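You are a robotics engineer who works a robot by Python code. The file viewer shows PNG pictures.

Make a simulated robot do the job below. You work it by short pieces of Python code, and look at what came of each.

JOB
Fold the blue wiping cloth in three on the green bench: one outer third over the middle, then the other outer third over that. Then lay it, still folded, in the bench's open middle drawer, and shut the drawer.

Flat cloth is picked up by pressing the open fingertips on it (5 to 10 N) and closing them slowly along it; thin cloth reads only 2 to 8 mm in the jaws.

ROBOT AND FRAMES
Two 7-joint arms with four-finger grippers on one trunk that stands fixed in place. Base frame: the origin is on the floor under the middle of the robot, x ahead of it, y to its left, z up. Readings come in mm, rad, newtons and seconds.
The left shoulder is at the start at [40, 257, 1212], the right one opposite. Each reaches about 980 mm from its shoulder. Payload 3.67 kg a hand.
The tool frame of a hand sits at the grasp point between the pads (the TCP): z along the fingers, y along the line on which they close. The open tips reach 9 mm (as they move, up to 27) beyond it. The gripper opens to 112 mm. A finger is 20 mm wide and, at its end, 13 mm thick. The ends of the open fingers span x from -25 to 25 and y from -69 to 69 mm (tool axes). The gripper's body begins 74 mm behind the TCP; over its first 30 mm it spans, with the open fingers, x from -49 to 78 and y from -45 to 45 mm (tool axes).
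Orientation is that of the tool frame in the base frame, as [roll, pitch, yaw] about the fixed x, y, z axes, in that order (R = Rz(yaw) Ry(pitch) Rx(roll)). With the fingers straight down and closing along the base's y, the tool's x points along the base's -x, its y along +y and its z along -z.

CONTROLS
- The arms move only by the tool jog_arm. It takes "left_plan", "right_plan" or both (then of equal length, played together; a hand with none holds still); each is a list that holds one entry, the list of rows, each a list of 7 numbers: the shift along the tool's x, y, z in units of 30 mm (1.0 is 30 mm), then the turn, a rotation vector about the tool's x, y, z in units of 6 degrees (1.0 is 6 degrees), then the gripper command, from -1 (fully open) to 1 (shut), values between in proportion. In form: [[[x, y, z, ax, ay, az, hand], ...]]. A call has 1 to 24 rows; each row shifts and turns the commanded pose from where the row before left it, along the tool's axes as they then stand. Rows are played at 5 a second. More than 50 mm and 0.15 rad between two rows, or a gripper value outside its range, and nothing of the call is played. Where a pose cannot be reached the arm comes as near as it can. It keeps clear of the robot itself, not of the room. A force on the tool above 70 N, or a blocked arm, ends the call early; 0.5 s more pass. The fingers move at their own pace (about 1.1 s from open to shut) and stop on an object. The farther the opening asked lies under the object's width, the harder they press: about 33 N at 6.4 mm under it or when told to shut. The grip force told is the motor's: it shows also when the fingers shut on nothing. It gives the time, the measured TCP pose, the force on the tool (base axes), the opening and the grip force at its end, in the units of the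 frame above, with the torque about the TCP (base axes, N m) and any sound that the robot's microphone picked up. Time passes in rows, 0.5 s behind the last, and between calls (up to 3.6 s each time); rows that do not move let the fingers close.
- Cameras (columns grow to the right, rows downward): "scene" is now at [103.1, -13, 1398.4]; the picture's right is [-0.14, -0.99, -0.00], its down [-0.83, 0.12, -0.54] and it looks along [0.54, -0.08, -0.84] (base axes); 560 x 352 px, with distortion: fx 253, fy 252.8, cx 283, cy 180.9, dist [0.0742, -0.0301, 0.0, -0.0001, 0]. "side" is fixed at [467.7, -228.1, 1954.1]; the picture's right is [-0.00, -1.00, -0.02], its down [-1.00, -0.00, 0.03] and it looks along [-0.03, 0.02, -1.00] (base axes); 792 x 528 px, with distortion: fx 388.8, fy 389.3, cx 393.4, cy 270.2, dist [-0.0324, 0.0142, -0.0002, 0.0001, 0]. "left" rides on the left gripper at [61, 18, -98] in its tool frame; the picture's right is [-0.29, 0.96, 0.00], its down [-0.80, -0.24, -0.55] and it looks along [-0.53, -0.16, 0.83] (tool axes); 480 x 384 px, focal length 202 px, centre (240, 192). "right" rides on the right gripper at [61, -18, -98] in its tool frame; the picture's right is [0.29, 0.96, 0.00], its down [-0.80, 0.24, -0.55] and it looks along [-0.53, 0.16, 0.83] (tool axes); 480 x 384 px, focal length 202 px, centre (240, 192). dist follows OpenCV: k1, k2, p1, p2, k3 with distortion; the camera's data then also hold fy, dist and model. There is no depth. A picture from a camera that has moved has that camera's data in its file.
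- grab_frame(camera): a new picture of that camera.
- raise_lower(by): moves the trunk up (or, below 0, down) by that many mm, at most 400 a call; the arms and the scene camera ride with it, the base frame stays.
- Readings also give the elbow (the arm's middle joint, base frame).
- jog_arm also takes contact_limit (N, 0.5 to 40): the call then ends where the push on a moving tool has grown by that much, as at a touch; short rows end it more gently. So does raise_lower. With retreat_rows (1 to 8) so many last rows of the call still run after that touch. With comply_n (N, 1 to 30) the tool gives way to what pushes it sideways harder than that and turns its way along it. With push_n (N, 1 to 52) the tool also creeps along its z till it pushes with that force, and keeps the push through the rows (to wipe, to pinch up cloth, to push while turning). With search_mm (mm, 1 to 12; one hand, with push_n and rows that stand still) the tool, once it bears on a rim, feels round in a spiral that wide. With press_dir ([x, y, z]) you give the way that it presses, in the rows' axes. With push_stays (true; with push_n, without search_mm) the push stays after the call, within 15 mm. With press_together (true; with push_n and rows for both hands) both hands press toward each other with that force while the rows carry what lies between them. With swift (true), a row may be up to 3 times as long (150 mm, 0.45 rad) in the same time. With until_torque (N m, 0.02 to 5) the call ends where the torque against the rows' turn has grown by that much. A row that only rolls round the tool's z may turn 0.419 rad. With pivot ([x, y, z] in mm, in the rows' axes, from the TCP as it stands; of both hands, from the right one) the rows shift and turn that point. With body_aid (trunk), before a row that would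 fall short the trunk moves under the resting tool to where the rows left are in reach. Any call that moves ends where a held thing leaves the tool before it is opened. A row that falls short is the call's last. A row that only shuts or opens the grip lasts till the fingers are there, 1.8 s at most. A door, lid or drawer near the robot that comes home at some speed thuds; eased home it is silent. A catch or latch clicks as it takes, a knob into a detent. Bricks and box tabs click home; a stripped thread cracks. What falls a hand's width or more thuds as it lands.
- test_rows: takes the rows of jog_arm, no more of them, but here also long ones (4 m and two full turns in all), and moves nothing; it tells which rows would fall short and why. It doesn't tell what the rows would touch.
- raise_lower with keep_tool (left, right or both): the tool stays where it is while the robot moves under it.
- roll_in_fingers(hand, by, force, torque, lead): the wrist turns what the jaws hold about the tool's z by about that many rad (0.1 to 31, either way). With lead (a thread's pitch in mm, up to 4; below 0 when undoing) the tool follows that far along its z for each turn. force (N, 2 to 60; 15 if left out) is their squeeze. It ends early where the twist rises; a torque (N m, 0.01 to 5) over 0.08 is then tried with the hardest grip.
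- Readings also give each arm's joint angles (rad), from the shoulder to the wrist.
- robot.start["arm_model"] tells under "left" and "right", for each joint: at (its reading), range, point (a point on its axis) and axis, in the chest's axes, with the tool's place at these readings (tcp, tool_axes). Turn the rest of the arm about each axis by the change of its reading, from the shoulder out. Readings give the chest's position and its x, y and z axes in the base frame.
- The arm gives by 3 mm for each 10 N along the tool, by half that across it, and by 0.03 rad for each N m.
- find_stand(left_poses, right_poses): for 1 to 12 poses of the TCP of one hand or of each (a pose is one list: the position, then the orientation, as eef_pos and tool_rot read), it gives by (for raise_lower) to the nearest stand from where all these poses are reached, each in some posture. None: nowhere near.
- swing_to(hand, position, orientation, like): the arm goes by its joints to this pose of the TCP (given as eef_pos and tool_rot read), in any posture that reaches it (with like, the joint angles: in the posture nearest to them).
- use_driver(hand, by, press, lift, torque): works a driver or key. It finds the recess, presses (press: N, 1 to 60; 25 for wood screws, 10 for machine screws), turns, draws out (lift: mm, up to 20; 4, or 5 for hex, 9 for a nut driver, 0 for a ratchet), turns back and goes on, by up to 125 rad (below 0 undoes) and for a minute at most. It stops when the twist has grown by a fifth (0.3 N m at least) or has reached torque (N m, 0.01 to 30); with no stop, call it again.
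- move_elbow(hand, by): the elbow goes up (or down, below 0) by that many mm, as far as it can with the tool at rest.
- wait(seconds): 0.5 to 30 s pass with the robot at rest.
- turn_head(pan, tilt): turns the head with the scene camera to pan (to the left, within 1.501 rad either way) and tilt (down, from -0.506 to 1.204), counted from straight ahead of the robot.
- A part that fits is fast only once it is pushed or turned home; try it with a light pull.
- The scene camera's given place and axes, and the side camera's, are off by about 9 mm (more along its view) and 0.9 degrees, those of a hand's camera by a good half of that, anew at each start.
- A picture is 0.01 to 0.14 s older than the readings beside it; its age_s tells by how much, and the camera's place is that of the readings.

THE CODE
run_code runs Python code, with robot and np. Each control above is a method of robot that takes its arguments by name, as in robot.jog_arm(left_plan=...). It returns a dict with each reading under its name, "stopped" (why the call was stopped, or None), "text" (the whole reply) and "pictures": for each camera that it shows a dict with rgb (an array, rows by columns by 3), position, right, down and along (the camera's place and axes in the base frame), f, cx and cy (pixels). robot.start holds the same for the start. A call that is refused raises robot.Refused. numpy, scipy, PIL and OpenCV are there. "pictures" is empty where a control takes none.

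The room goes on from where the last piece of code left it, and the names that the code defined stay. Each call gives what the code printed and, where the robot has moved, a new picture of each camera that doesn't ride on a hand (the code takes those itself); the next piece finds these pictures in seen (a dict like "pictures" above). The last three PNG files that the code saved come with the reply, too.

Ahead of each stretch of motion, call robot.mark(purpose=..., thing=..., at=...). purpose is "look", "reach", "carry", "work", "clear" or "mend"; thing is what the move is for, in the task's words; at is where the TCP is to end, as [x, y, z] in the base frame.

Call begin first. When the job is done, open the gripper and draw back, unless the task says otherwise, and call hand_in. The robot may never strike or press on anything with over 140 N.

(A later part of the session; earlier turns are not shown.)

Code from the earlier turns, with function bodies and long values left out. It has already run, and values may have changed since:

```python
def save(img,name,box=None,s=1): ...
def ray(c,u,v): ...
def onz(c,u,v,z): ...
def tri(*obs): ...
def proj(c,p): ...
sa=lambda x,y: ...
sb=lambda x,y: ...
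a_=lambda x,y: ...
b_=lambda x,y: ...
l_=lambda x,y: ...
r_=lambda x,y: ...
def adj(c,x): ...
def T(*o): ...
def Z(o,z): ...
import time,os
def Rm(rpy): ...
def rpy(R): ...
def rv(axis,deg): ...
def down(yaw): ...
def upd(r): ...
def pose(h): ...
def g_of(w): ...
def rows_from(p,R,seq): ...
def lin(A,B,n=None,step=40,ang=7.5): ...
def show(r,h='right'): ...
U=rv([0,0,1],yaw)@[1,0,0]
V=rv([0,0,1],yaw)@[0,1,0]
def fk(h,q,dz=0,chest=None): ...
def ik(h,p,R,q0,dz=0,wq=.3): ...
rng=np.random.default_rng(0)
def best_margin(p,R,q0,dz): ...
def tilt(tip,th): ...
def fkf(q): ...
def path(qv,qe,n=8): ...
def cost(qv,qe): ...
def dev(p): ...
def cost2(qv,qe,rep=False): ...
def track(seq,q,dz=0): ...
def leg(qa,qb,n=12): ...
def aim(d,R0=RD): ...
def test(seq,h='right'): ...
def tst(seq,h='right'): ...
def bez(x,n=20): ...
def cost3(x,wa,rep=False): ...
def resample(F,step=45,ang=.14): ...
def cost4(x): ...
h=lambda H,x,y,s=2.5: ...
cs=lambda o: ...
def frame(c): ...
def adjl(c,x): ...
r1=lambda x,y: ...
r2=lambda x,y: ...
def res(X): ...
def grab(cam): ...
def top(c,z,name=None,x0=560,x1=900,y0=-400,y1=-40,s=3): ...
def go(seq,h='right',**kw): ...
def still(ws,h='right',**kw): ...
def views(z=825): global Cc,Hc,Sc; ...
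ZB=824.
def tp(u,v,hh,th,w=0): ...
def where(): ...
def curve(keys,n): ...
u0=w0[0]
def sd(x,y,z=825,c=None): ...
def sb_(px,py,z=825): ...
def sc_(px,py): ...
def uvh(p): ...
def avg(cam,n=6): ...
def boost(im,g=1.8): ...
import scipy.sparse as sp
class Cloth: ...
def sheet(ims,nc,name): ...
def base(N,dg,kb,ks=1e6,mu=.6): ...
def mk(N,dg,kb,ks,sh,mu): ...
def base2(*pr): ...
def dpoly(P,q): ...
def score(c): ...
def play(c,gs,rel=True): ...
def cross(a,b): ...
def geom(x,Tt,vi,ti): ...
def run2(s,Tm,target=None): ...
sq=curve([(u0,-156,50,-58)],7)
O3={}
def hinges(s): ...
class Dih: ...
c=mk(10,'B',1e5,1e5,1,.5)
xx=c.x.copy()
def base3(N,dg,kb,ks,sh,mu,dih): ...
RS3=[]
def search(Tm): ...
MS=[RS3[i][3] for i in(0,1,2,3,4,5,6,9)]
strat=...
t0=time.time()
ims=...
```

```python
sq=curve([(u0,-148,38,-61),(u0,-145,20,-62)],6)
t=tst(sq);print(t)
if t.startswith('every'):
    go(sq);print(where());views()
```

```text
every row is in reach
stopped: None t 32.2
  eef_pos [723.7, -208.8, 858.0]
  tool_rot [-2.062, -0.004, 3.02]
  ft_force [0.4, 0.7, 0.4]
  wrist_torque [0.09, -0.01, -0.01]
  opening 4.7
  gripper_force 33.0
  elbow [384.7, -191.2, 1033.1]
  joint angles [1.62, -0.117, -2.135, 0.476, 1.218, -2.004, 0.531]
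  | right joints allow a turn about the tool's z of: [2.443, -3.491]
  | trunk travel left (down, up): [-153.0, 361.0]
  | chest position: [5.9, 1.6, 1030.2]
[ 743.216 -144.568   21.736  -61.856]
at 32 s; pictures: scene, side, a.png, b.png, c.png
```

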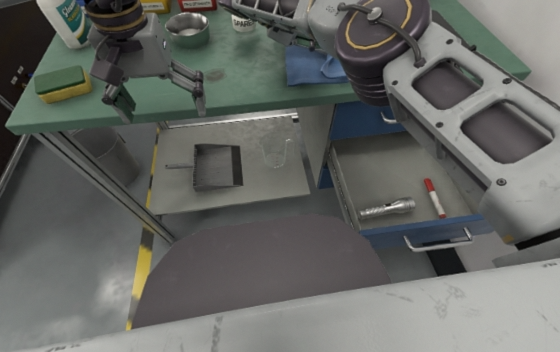

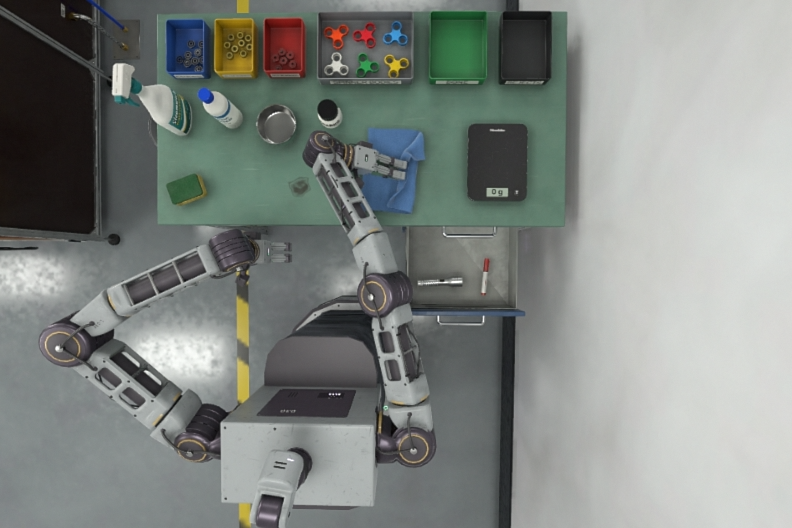

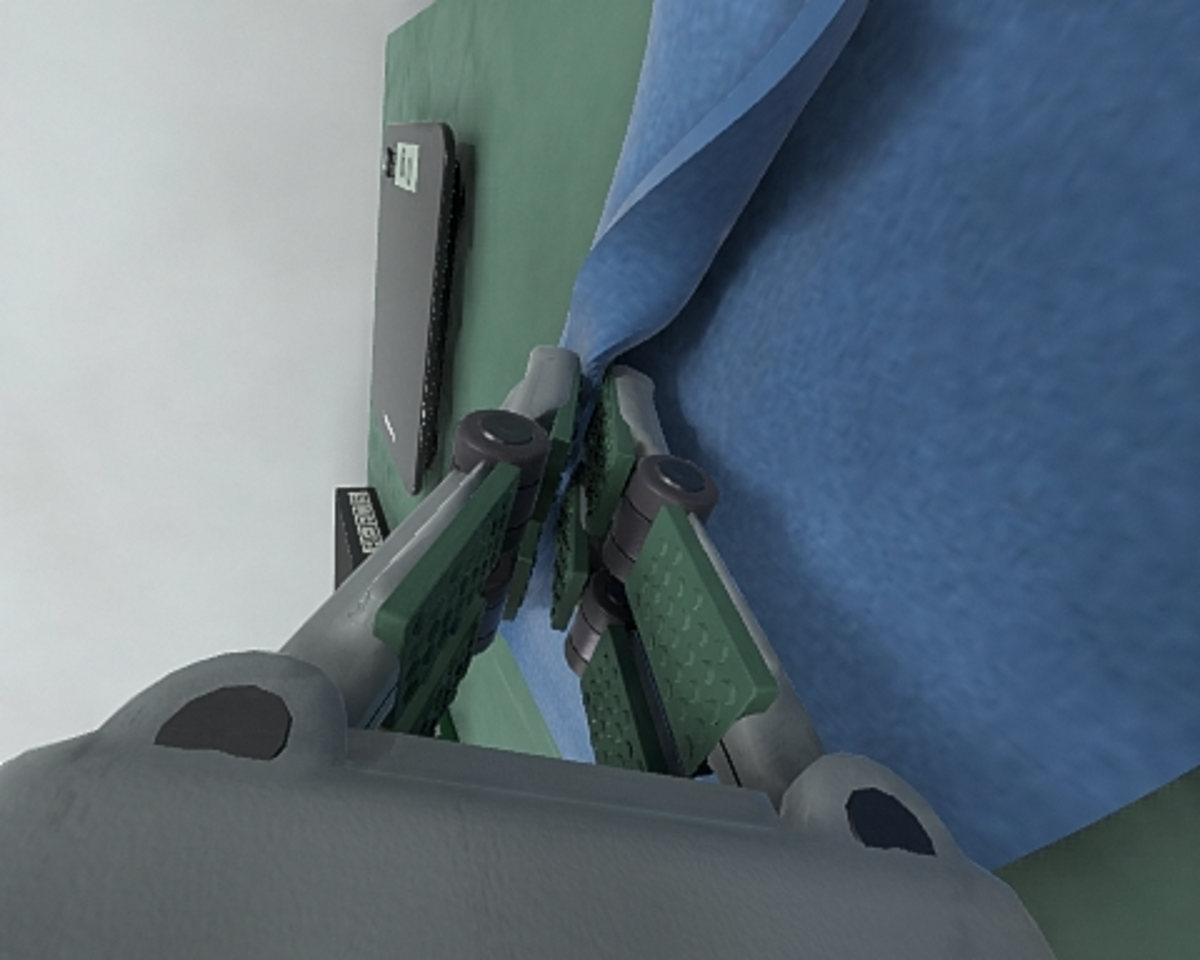

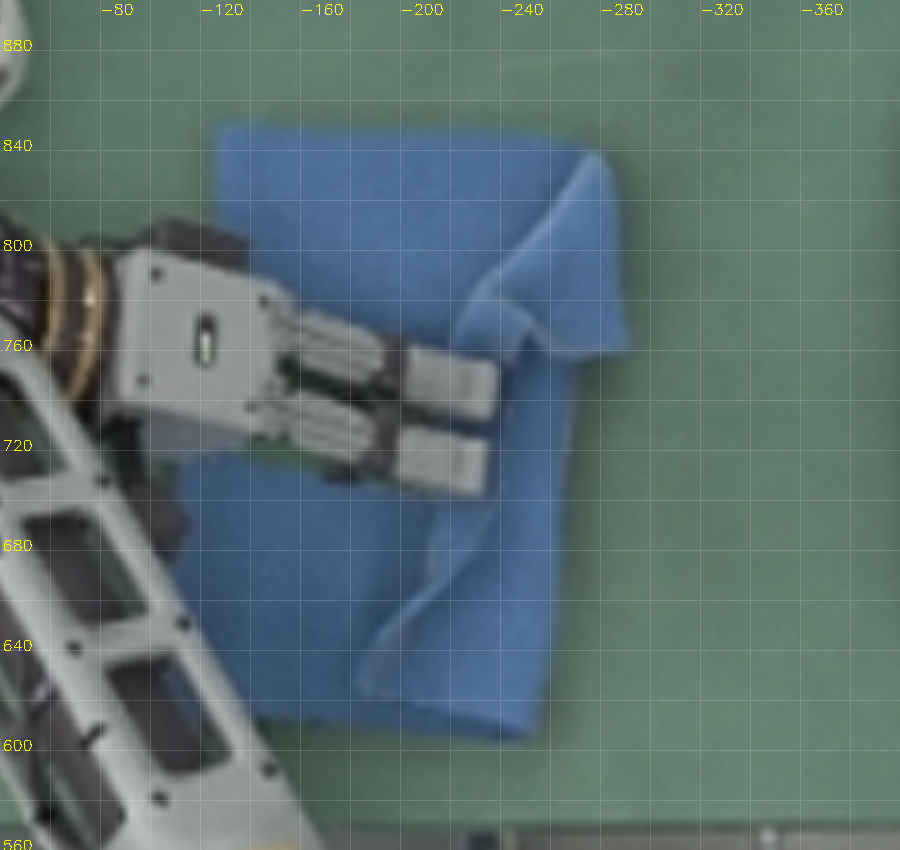

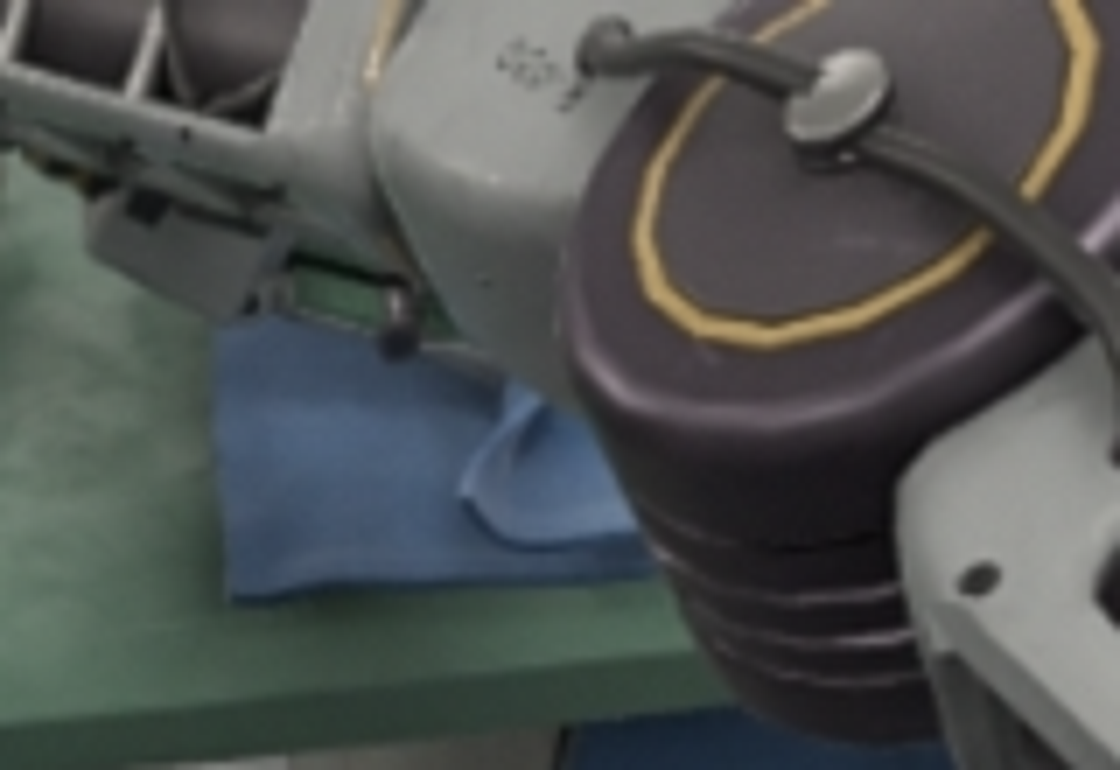

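```python
print(uvh(onz(*sb_(628,350),840)),uvh(tri(sb_(360,680),sc_(462,495))[0]))
fc4=uvh(onz(*sb_(628,350),840));nc4=uvh(tri(sb_(360,680),sc_(462,495))[0])
RS4=[]
def stage4(pr,sc,c):
    c,_=play(c,[[742,-148,39,-61],[743,-144.5,22,-62]],False);x,I=c.x,c.idx
    sc=np.r_[sc,np.linalg.norm(x[I[0,-1]]-nc4),np.linalg.norm((x[I[-1,-1]]-fc4)*[1,1,.5])]
    if np.isfinite(sc).all(): RS4.append((np.linalg.norm(sc),pr,sc,c))
for f,pr,sc,c in RS3[:30]: stage4(pr,sc,c)
t0=time.time()
while time.time()-t0<220:
    pr=(int(rng.choice([9,10,11,12,13,14])),str(rng.choice(list('BBBBBA'))),10**rng.uniform(4.9,5.6),10**rng.uniform(4.6,5.5),10**rng.uniform(-2.2,0),rng.uniform(.3,1),rng.random()<.85)
    c,sc=base3(*pr)
    if c is not None and np.linalg.norm(sc)<80: stage4(pr,sc,c)
RS4.sort(key=lambda a:a[0]);print(len(RS4))
for f,pr,sc,c in RS4[:12]: print(round(f),pr[:2],np.array(pr[2:]).round(3),sc.round(0))
sheet([c.draw(sz=250) for _,_,_,c in RS4[:12]],4,'a.png')
```

```text
[ 785. -199.   16.] [ 643. -109.   21.]
81
51 (11, 'B') [205458.529 214236.894      0.237      0.443      1.   ] [13. 23. 11.  2. 18. 11. 14. 12. 20. 15. 18.]
54 (11, 'B') [264535.481 137911.686      0.097      0.716      1.   ] [12. 26. 14. 11. 17. 14. 14. 12. 21. 14. 18.]
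56 (12, 'B') [260329.261 169793.984      0.05       0.413      1.   ] [12. 30. 12. 15. 15. 12.  9.  9. 21. 13. 23.]
56 (14, 'B') [324392.26  132073.753      0.331      0.574      0.   ] [19. 26. 13.  7. 15. 12. 16. 10. 23. 22. 12.]
58 (14, 'B') [320157.991 248769.242      0.082      0.945      1.   ] [18. 26. 11. 10. 15. 14. 17. 10. 24. 21. 15.]
58 (11, 'B') [199687.844 138755.444      0.224      0.973      1.   ] [14. 36. 14.  5. 18. 11. 11. 13. 24. 14. 11.]
58 (14, 'B') [265734.625 297749.425      0.256      0.915      1.   ] [19. 29. 10.  2. 15. 10. 19. 14. 25. 16. 18.]
60 (13, 'B') [173969.972 210311.797      0.168      0.443      1.   ] [16. 30. 10.  2. 16. 16.  9. 16. 27. 21. 19.]
63 (9, 'B') [184938.245 173560.554      0.031      0.389      1.   ] [10. 25. 14. 12. 23. 19. 24.  5. 28. 23.  9.]
63 (12, 'B') [226392.619  72643.33       0.148      0.997      1.   ] [15. 39. 13. 15. 16. 15. 13. 11. 23. 15. 19.]
64 (10, 'B') [135937.609  51934.085      0.101      0.787      1.   ] [10. 41. 14. 15. 16. 15. 16. 15. 25. 13.  8.]
64 (14, 'B') [372222.921  94566.781      0.296      0.935      1.   ] [20. 28. 12. 12. 13. 17. 23. 11. 22. 25. 20.]
at 32 s; pictures: a.png
```

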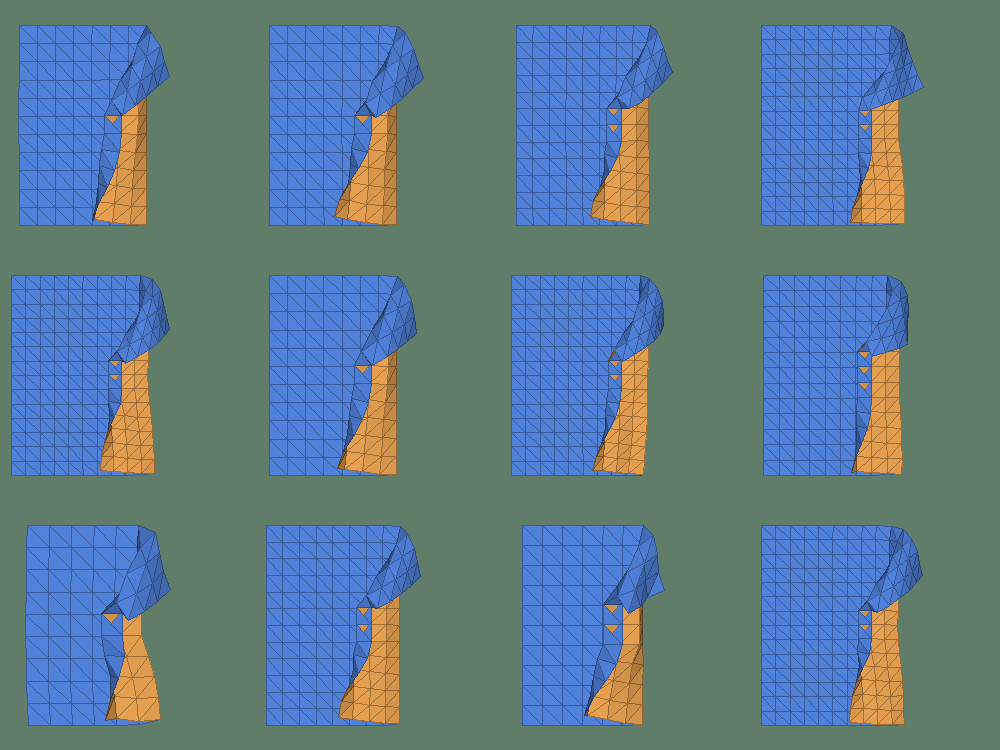

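```python
MS=[r_[3] for r_ in RS4[:8]]
back=[742,-147,18,-60]
strat={'now':[],'l125':[[742,-125,20,-58]],'l105':[[742,-105,20,-52]],'l85':[[742,-85,20,-45]],'l105b':[[742,-105,20,-52],[742,-130,40,-56],back],'l85b':[[742,-85,20,-45],[742,-125,45,-55],back],
'u+':[[762,-130,18,-48]],'u+p':[[760,-125,25,-50,20,0]],'u-':[[722,-125,18,-62]],'hi':[[742,-110,70,-50]],'hi2':[[742,-90,110,-45]],'up':[[742,-130,110,-55]]}
ims=[];t0=time.time()
for k in strat:
    o=[play(c,strat[k]) for c in MS];ims+=[a.draw(k+' held',sz=150) for a,b in o]+[b.draw(k,sz=150) for a,b in o]
sheet(ims[:64],8,'a.png');sheet(ims[64:128],8,'b.png');sheet(ims[128:],8,'c.png');print(time.time()-t0)
```

```text
79.06552076339722
at 32 s; pictures: a.png, b.png, c.png
```

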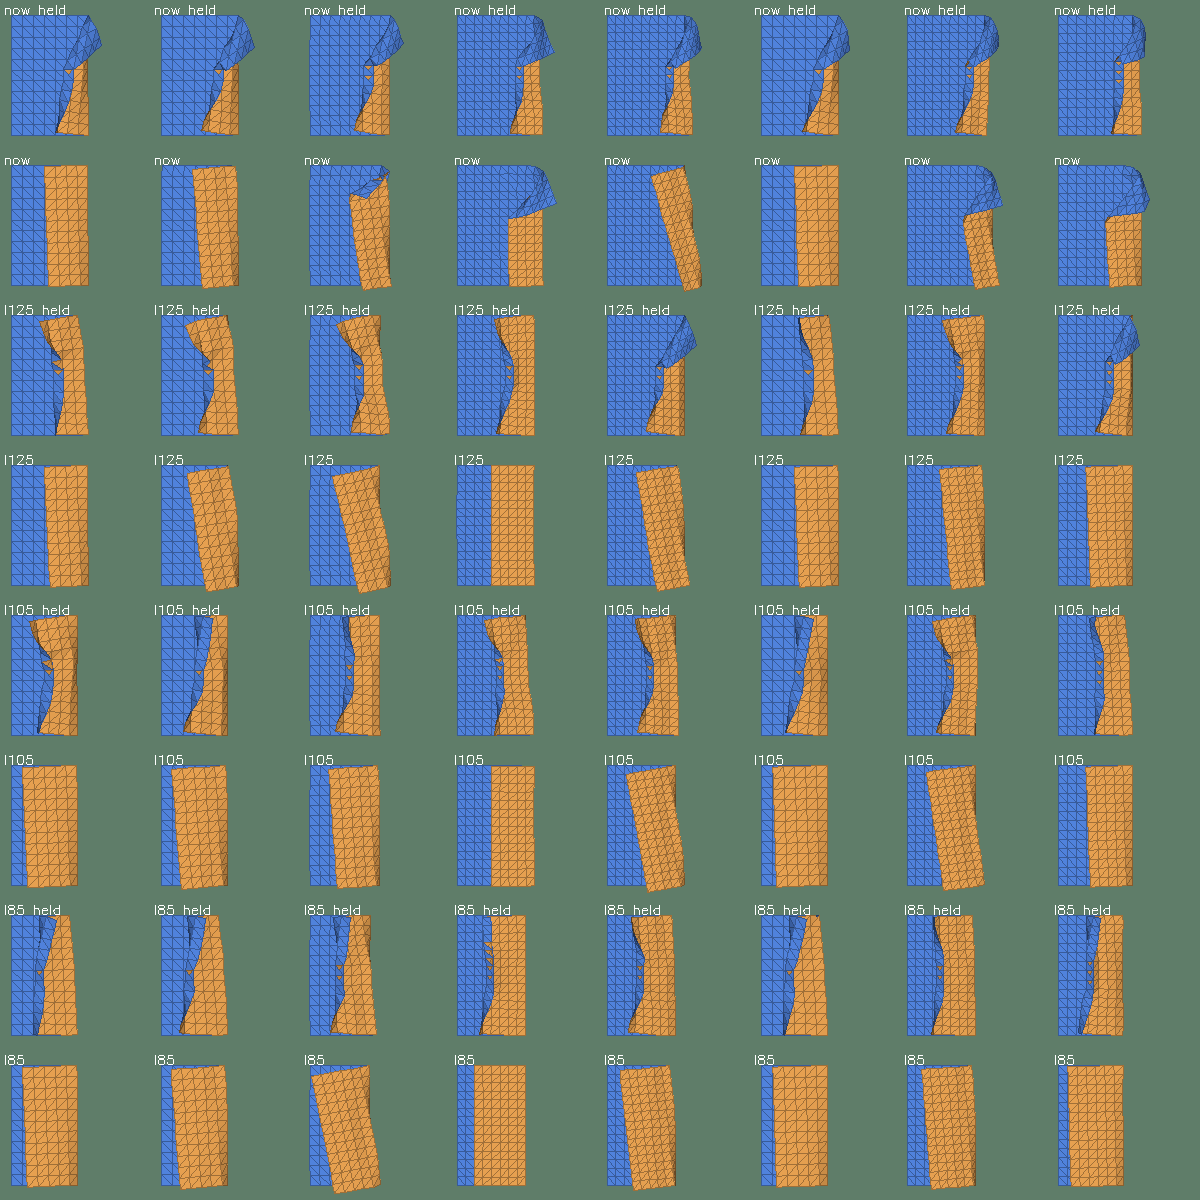

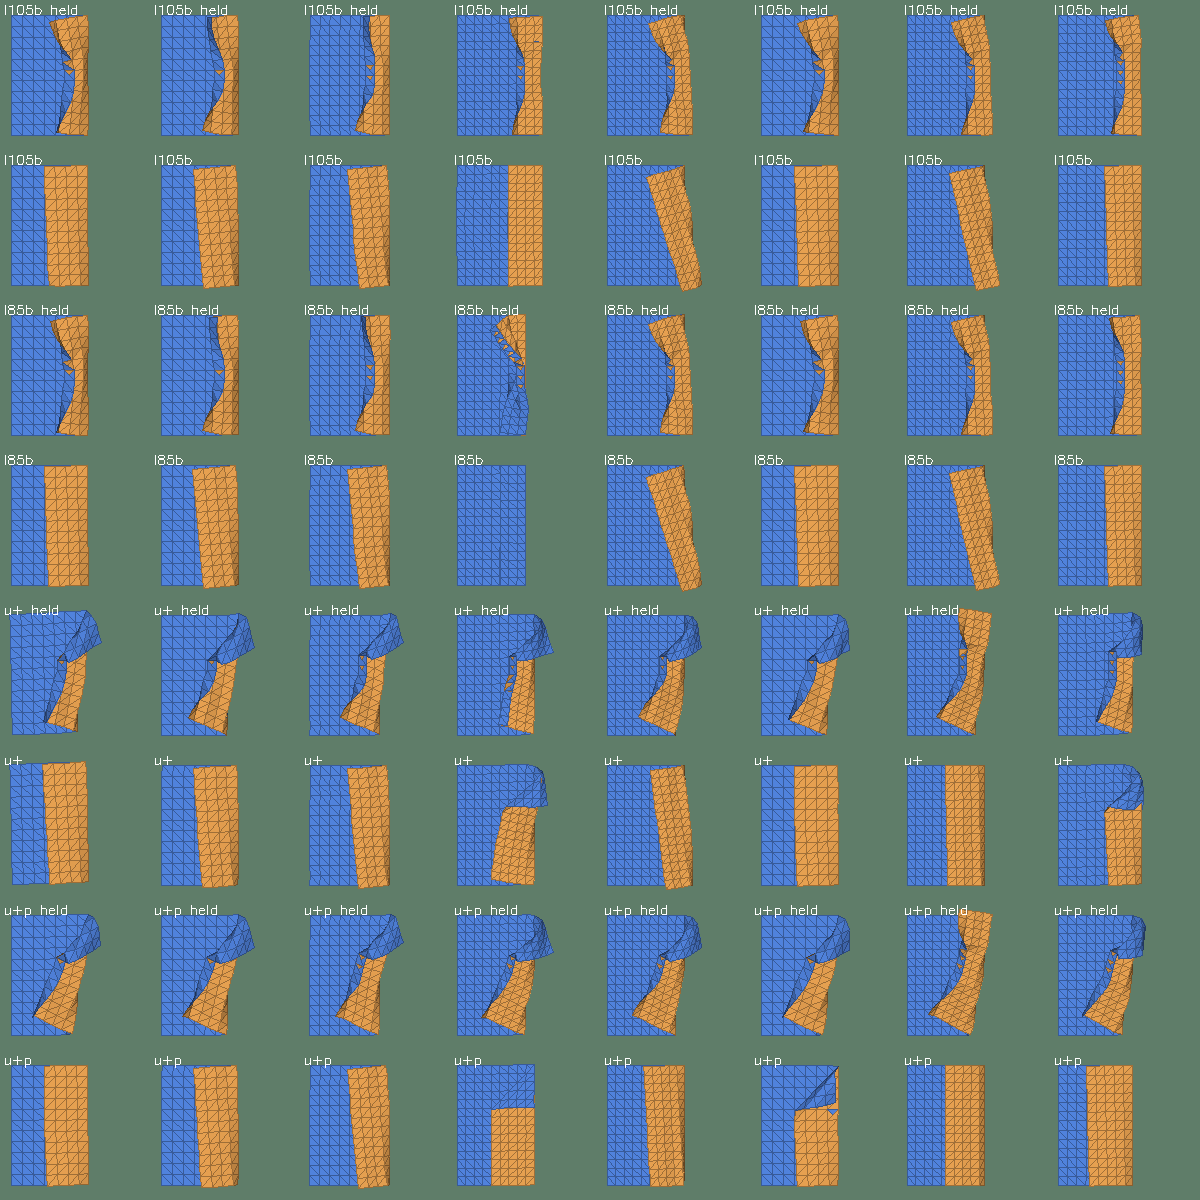

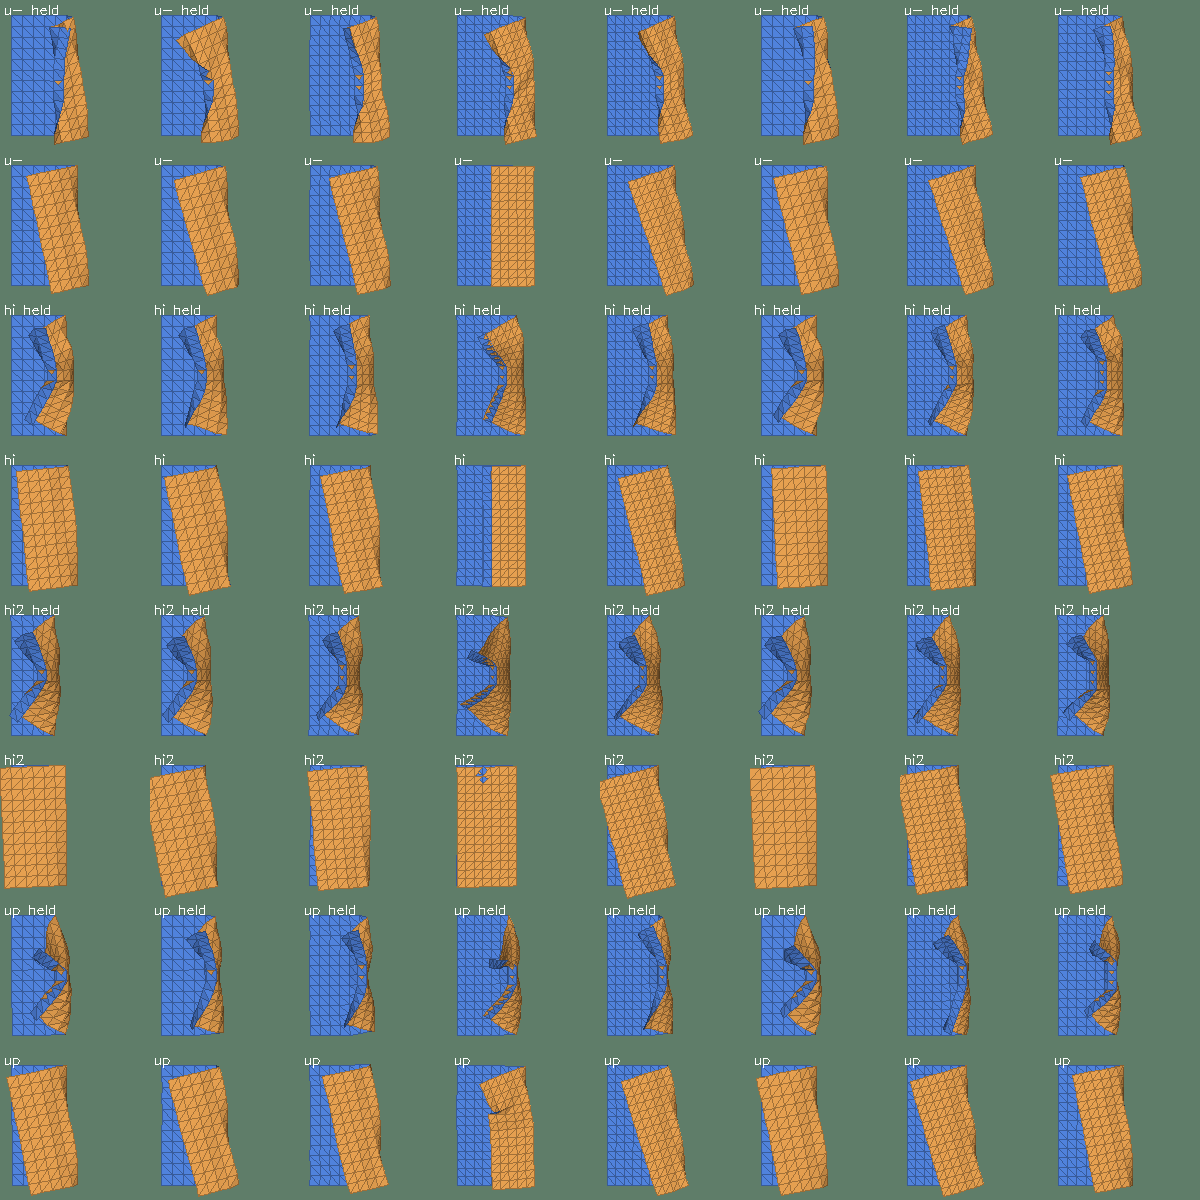

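```python
sq=curve([(735,-116,22,-58)],5)
t=tst(sq);print(t)
if t.startswith('every'):
    robot.mark(purpose='work',thing='right third of the blue wiping cloth, drawn on so that its far corner turns over',at=sq[-1][0].tolist())
    go(sq);print(where());views()
```

```text
every row is in reach
stopped: None t 33.6
  eef_pos [717.3, -180.5, 858.9]
  tool_rot [-2.129, -0.001, 3.02]
  ft_force [0.2, -0.4, -0.8]
  wrist_torque [0.02, 0.01, -0.04]
  opening 4.7
  gripper_force 32.8
  elbow [385.8, -182.5, 1037.1]
  joint angles [1.628, -0.136, -2.079, 0.483, 1.241, -2.014, 0.564]
  | right joints allow a turn about the tool's z of: [2.443, -3.491]
  | trunk travel left (down, up): [-153.0, 361.0]
  | chest position: [5.8, 1.6, 1030.2]
[ 733.548 -116.352   21.129  -58.017]
at 34 s; pictures: scene, side, a.png, b.png, c.png
```

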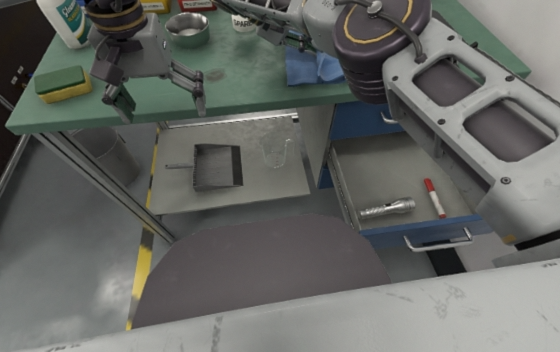

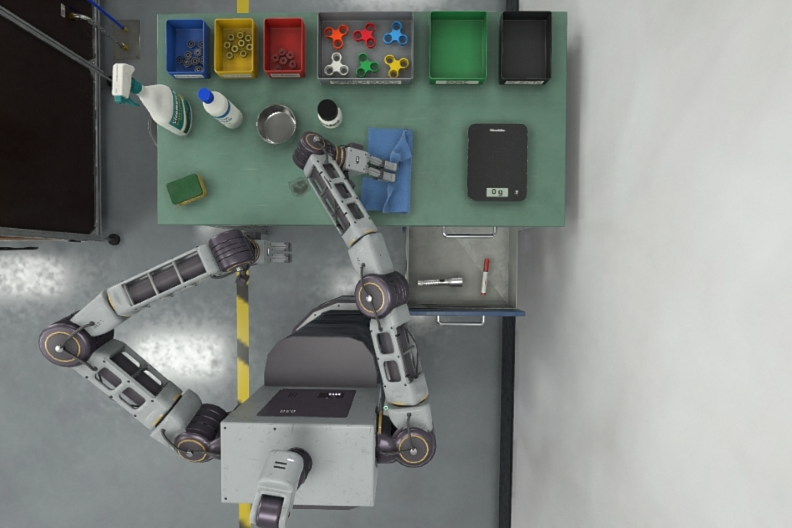

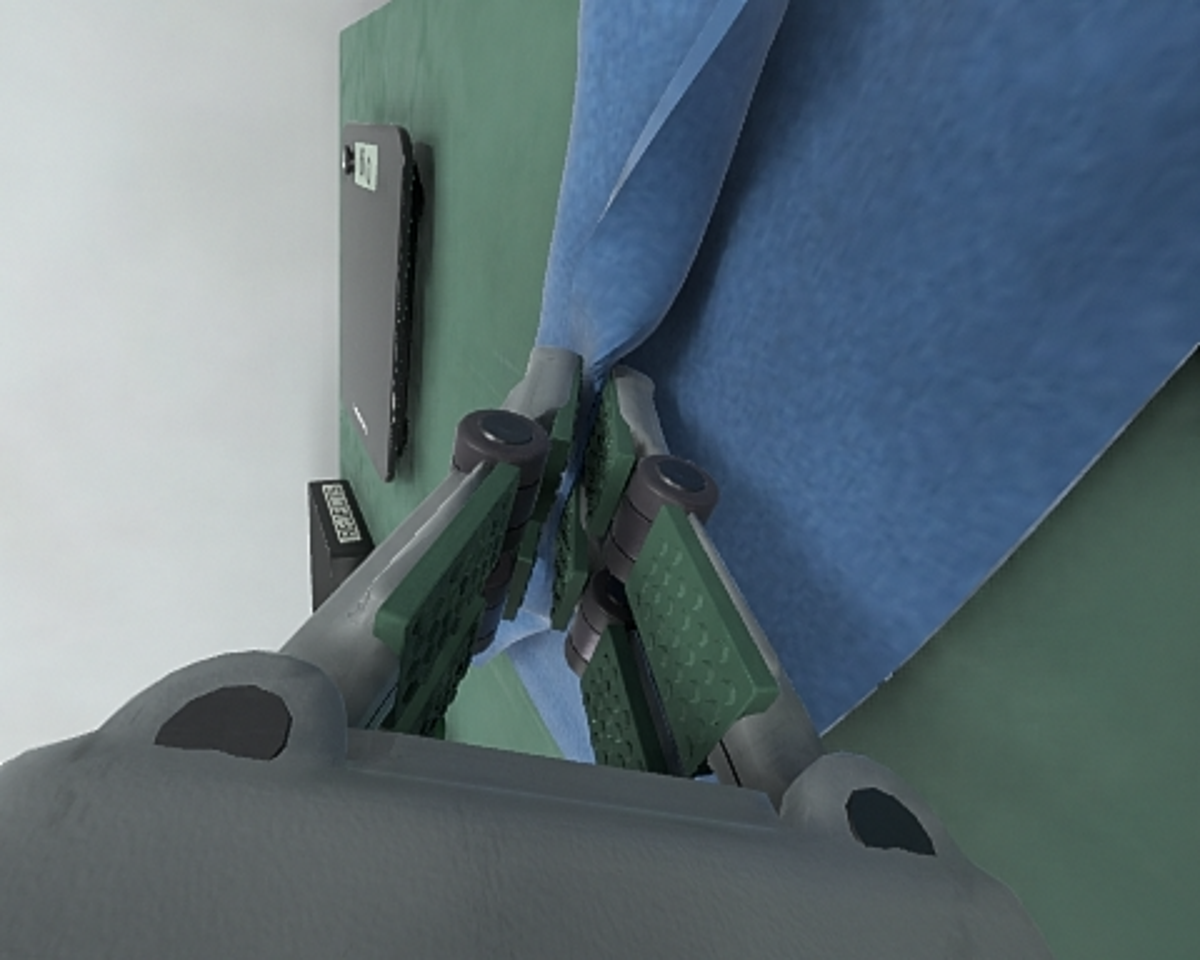

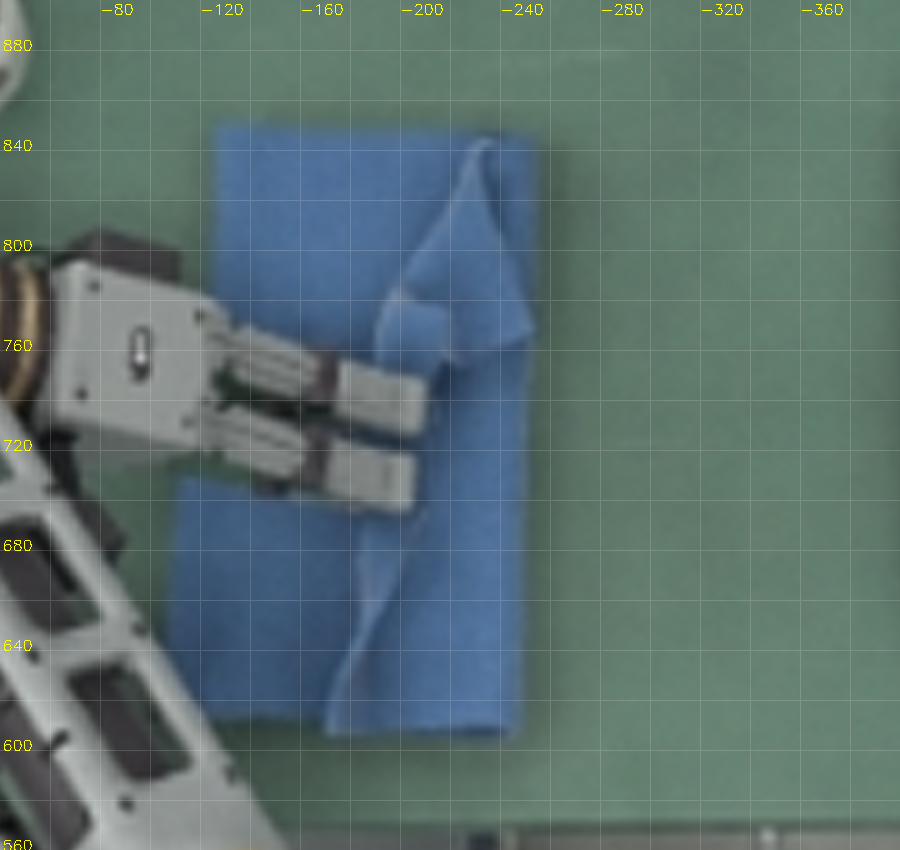

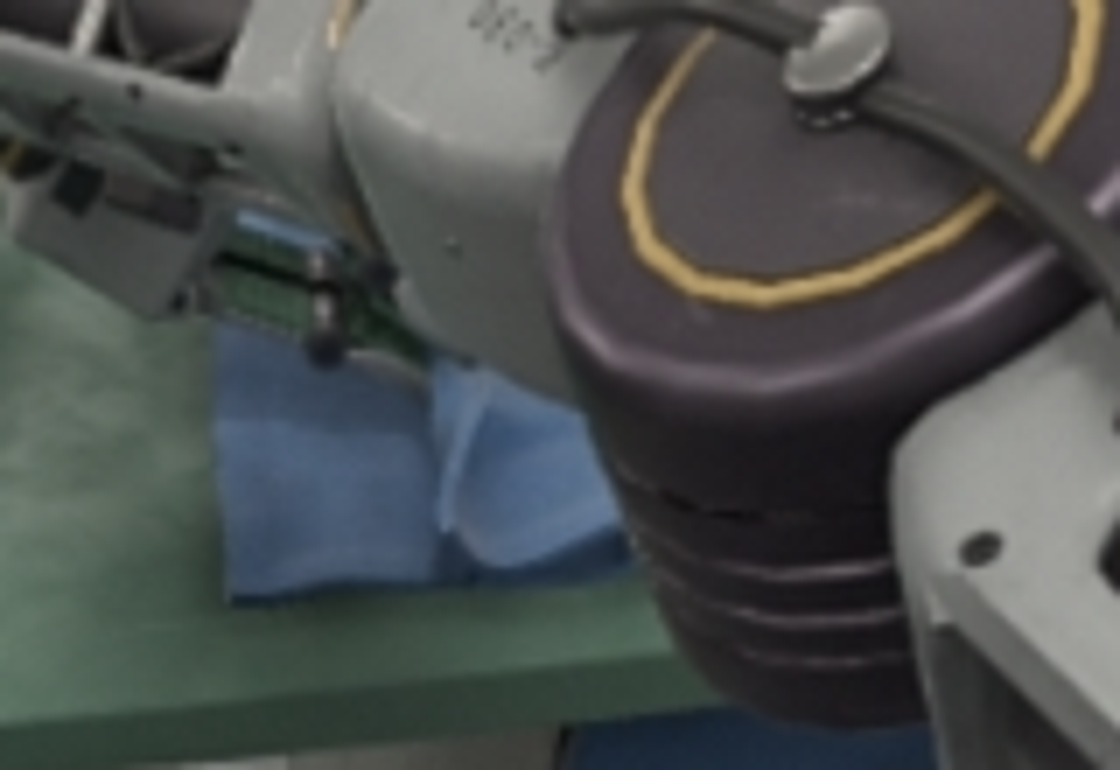

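```python
sq=curve([(733,-100,58,-57)],5)
t=tst(sq);print(t)
if t.startswith('every'):
    robot.mark(purpose='work',thing='right third of the blue wiping cloth, drawn on so that its far corner turns over',at=sq[-1][0].tolist())
    go(sq);print(where());views()
```

```text
every row is in reach
stopped: None t 35.1
  eef_pos [719.2, -164.5, 896.7]
  tool_rot [-2.146, 0.003, 3.026]
  ft_force [0.3, 0.4, 0.5]
  wrist_torque [0.01, 0.01, -0.02]
  opening 4.7
  gripper_force 32.7
  elbow [376.5, -166.2, 1057.2]
  joint angles [1.691, -0.183, -2.142, 0.44, 1.332, -2.023, 0.518]
  | right joints allow a turn about the tool's z of: [2.443, -3.491]
  | trunk travel left (down, up): [-153.0, 361.0]
  | chest position: [5.8, 1.7, 1030.0]
[ 733.728 -100.003   58.556  -57.043]
at 35 s; pictures: scene, side, a.png, b.png, c.png
```

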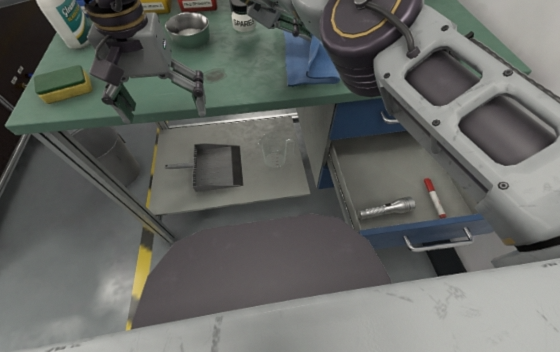

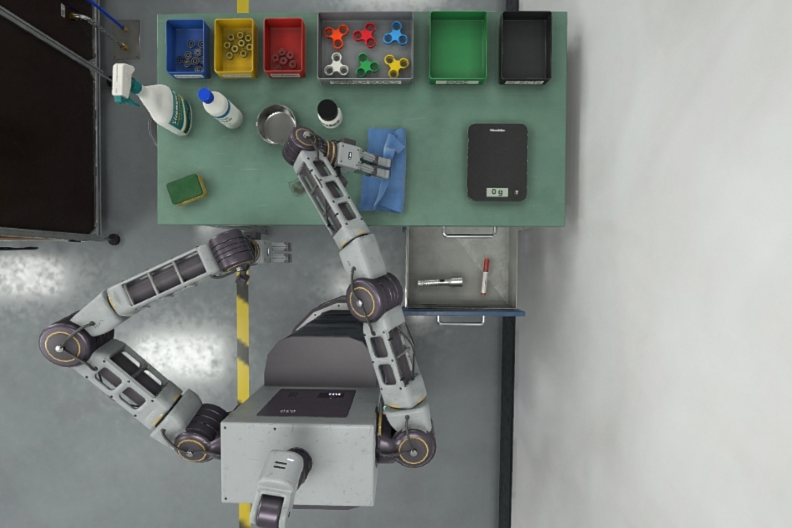

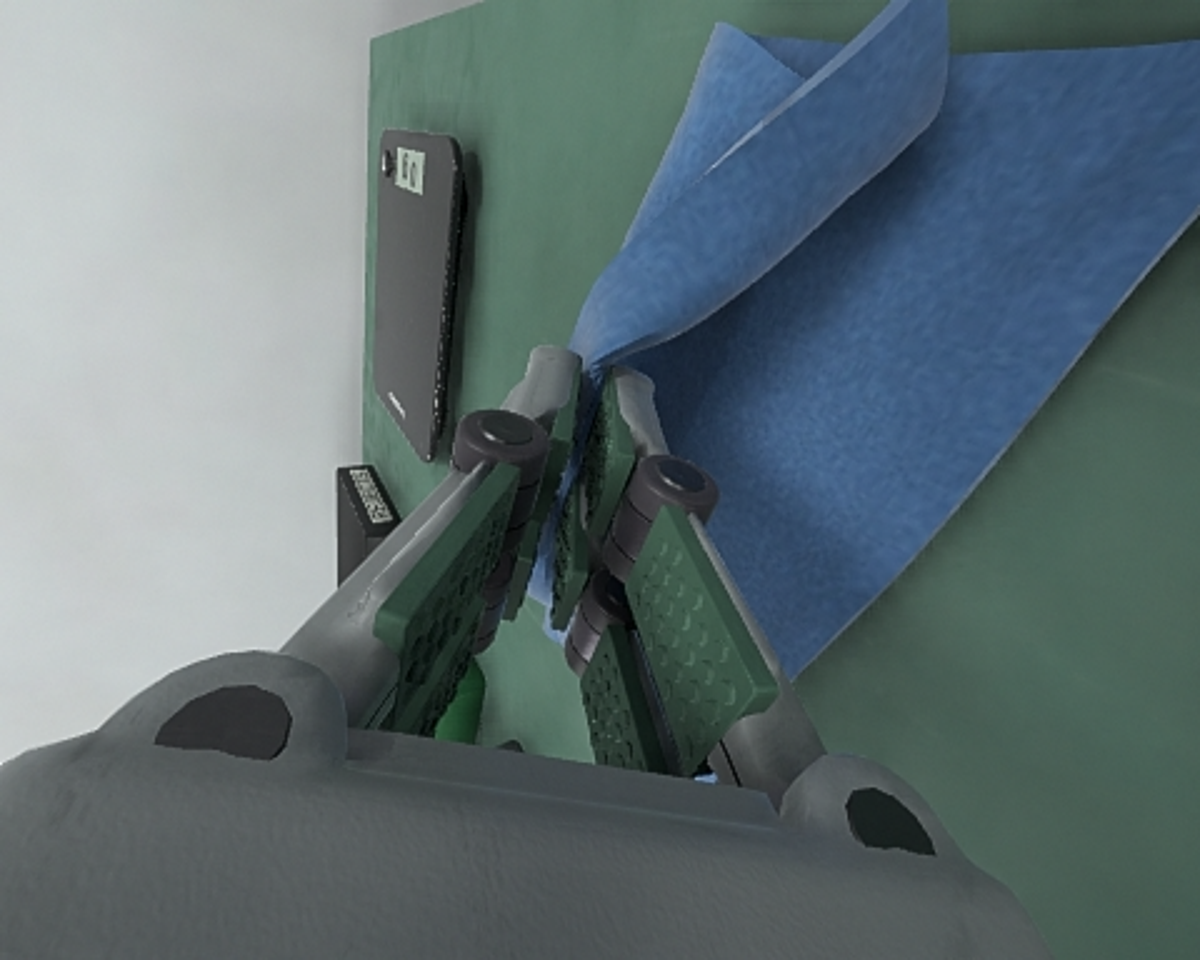

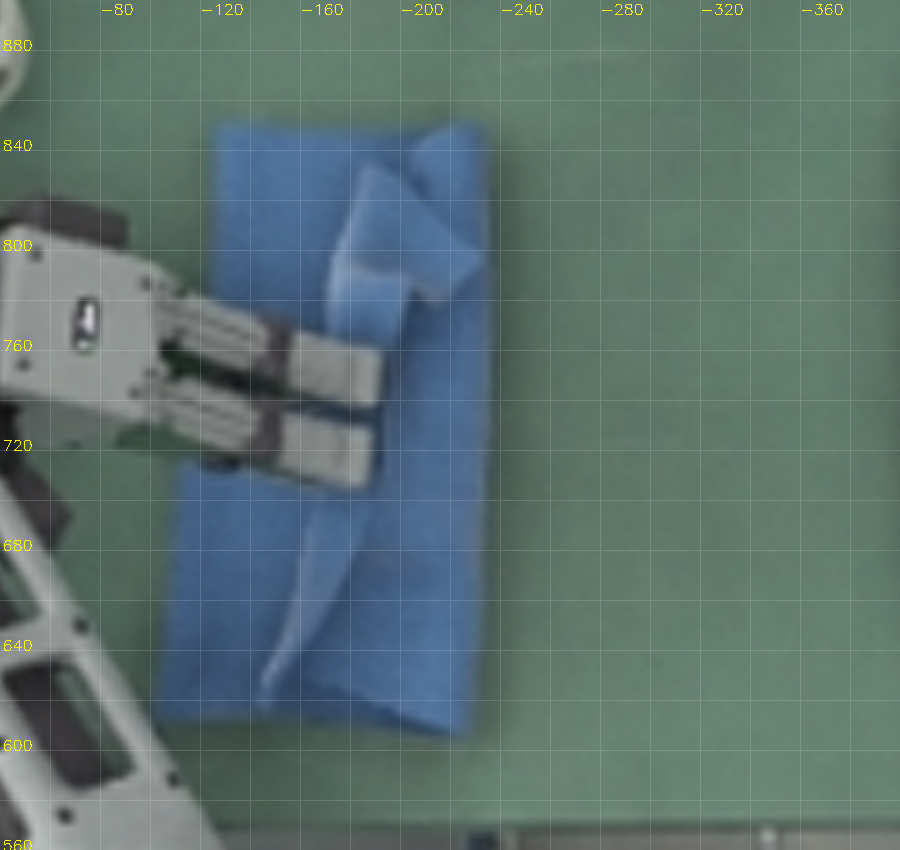

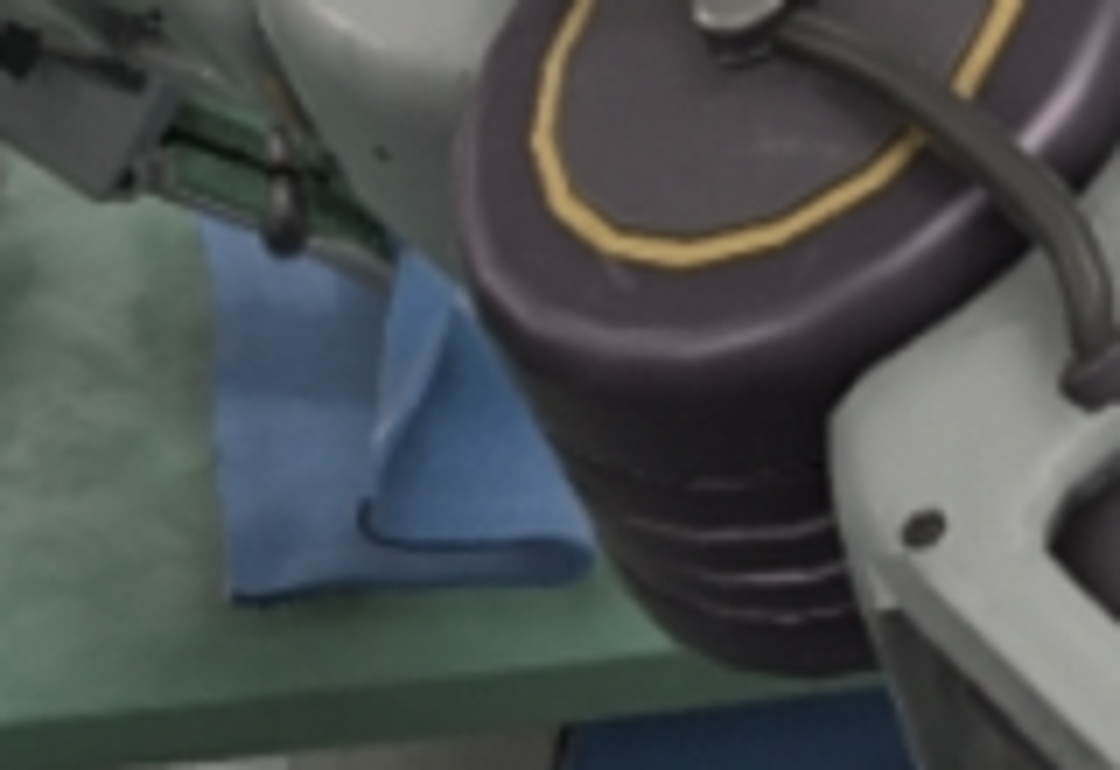

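```python
save(boost(avg('side')['rgb'],2.2),'b.png',(362,120,422,180),15)
S6=Sc
class Dih2(Dih):
    def __init__(s,c,kb,pw,dw): Dih.__init__(s,c,kb);s.pw=pw;s.k=s.k*np.where(c.hw>1.5,dw,1)
    def __matmul__(s,x):
        x1,x2,x3,x4=x[s.H.T];E=x4-x3;a=x1-x3;b=x2-x3;N1=cross(E,a);N2=cross(b,E);e2=(E*E).sum(1);e=np.sqrt(e2)
        th=np.arctan2(-(N1*b).sum(1)*e,(N1*N2).sum(1))
        tq=th*(1+s.pw*th*th) if s.pw>=0 else (1+s.pw)*th-s.pw*np.sin(th)
        q=-s.k*tq*e
        u1=N1*(q/((N1*N1).sum(1)+1e3))[:,None];u2=N2*(q/((N2*N2).sum(1)+1e3))[:,None]
        u4=-u1*((a*E).sum(1)/e2)[:,None]-u2*((b*E).sum(1)/e2)[:,None]
        return s.HS@np.concatenate([u1,u2,-u1-u2-u4,u4])
BM=np.stack([U,V,[0,0,1]])
def sidexy(x):
    W=np.atleast_2d(x)@BM+[0,0,ZB];o=Sc['position'];return (o+(W-o)*((825-o[2])/(W[:,2]-o[2]))[:,None])[:,:2]
def mk2(pr):
    c=mk(pr['N'],pr['dg'],pr['kb'],pr['ks'],pr['sh'],pr['mu']);c.Q=Dih2(c,pr['kb'],pr['pw'],pr['dw']);c.dt*=.8;return c
STG=[([[742,-212,22,-10],[742,-180,56,-35]],(768,-318),(629,-311)),([[742,-155,52,-58]],(767,-298),(624,-196)),([[742,-148,39,-61],[743,-144.5,22,-62]],(760,-291),(628,-184)),([[733.5,-116,21,-58]],(768,-253),(607,-171)),([[733.7,-100,58.5,-57]],(798,-233),(620,-146))]
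def full(pr):
    c=mk2(pr);N=c.N;ii={8:[3,4,5],9:[4,5],10:[4,5,6],11:[5,6],12:[5,6,7],13:[5,6,7,8],14:[6,7,8]}[N]
    c.pinch(ii,[N-2,N-1,N]);sc=[np.linalg.norm(c.x[c.idx[0,-1]]-[643,-264,2])]
    for k,(gs,fc,nc) in enumerate(STG):
        for g in gs: c.move(g,.9)
        c.run(.4);e=np.linalg.norm(sidexy(c.x[[c.idx[-1,-1],c.idx[0,-1]]])-[fc,nc],axis=1);sc+=list(e)
        if not e.max()<60: return c,np.r_[sc,[60]*(11-len(sc))]
    return c,np.array(sc)
RS5=[]
def rnd():
    pw=float(rng.choice([-1,-.6,0,0,.3,1]))
    return dict(N=int(rng.choice([8,9,10,10,10,11,12,13])),dg=str(rng.choice(list('BBBBAXY'))),kb=10**rng.uniform(4.8,5.6)/(1+3*max(pw,0)),ks=10**rng.uniform(4.4,5.4),sh=10**rng.uniform(-2.2,0),mu=rng.uniform(.3,1),pw=pw,dw=10**rng.uniform(-.5,.2))
def mut(pr):
    pr=dict(pr)
    for k,s_ in(('kb',.15),('ks',.3),('sh',.4),('mu',.2),('dw',.2)): pr[k]*=np.exp(rng.normal()*s_)
    pr['sh']=min(1,pr['sh']);pr['ks']=min(4e5,pr['ks']);pr['pw']=max(-1,pr['pw']+rng.normal()*.08)
    if rng.random()<.2: pr['N']=int(np.clip(pr['N']+rng.choice([-1,1]),8,14))
    return pr
def search5(Tm,pm):
    t0=time.time()
    while time.time()-t0<Tm:
        pr=mut(RS5[rng.integers(10)][1]) if rng.random()<pm else rnd()
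        with np.errstate(all='ignore'): c,sc=full(pr)
        if np.isfinite(sc).all(): RS5.append((np.linalg.norm(sc),pr,sc,c));RS5.sort(key=lambda a:a[0])
def rep5():
    print(len(RS5))
    for f,pr,sc,c in RS5[:12]: print(round(f),{k:(float('%.3g'%v) if k!='dg' else v) for k,v in pr.items()},sc.round(0))
    sheet([c.draw(sz=250) for _,_,_,c in RS5[:12]],4,'a.png')
search5(250,0);rep5()
```

```text
304
49 {'N': 11.0, 'dg': 'B', 'kb': 181000.0, 'ks': 247000.0, 'sh': 0.103, 'mu': 0.824, 'pw': 0.3, 'dw': 0.487} [12.  6. 13. 12. 13.  2. 12. 36. 14.  8. 11.]
51 {'N': 11.0, 'dg': 'B', 'kb': 37100.0, 'ks': 210000.0, 'sh': 0.585, 'mu': 0.917, 'pw': 0.3, 'dw': 0.808} [14. 21. 21. 24. 12.  7. 20.  8. 10. 12.  4.]
54 {'N': 10.0, 'dg': 'B', 'kb': 42800.0, 'ks': 213000.0, 'sh': 0.0128, 'mu': 0.963, 'pw': 0.3, 'dw': 0.507} [ 7.  5. 24. 10. 11.  3. 16. 35. 16. 11. 12.]
60 {'N': 12.0, 'dg': 'B', 'kb': 73300.0, 'ks': 226000.0, 'sh': 0.191, 'mu': 0.834, 'pw': 0.0, 'dw': 0.492} [15. 21. 20. 24. 10.  5. 35.  9. 20.  9.  3.]
60 {'N': 12.0, 'dg': 'B', 'kb': 143000.0, 'ks': 149000.0, 'sh': 0.559, 'mu': 0.875, 'pw': -0.6, 'dw': 0.623} [16. 22.  6. 26.  5.  5. 35. 11. 23.  9. 13.]
63 {'N': 10.0, 'dg': 'B', 'kb': 73000.0, 'ks': 39300.0, 'sh': 0.102, 'mu': 0.735, 'pw': 0.3, 'dw': 0.693} [ 9. 10. 21. 17.  2. 11. 18. 26. 17. 37. 18.]
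65 {'N': 10.0, 'dg': 'B', 'kb': 118000.0, 'ks': 28700.0, 'sh': 0.384, 'mu': 0.349, 'pw': 0.3, 'dw': 0.328} [10. 22. 19. 34. 27. 12. 15. 17. 15.  7. 20.]
65 {'N': 10.0, 'dg': 'B', 'kb': 94700.0, 'ks': 31300.0, 'sh': 0.131, 'mu': 0.743, 'pw': 0.3, 'dw': 0.426} [ 9. 13. 23. 19. 14. 16. 20. 33. 14. 10. 30.]
68 {'N': 13.0, 'dg': 'B', 'kb': 34000.0, 'ks': 84700.0, 'sh': 0.335, 'mu': 0.771, 'pw': 0.3, 'dw': 0.667} [17. 19. 29. 14. 41.  3. 19. 12. 22. 15.  6.]
69 {'N': 9.0, 'dg': 'B', 'kb': 387000.0, 'ks': 76100.0, 'sh': 0.105, 'mu': 0.421, 'pw': 0.0, 'dw': 0.575} [11. 12. 12. 11. 28.  4. 19. 23. 21. 46.  8.]
70 {'N': 9.0, 'dg': 'B', 'kb': 187000.0, 'ks': 116000.0, 'sh': 0.0847, 'mu': 0.53, 'pw': 0.3, 'dw': 0.463} [10. 20. 15. 26. 15. 15. 10. 20. 15. 42. 23.]
72 {'N': 12.0, 'dg': 'B', 'kb': 214000.0, 'ks': 162000.0, 'sh': 0.158, 'mu': 0.908, 'pw': 0.0, 'dw': 0.341} [14. 12. 10. 19. 10. 10. 13. 27. 13. 46. 32.]
at 35 s; pictures: b.png, a.png
```

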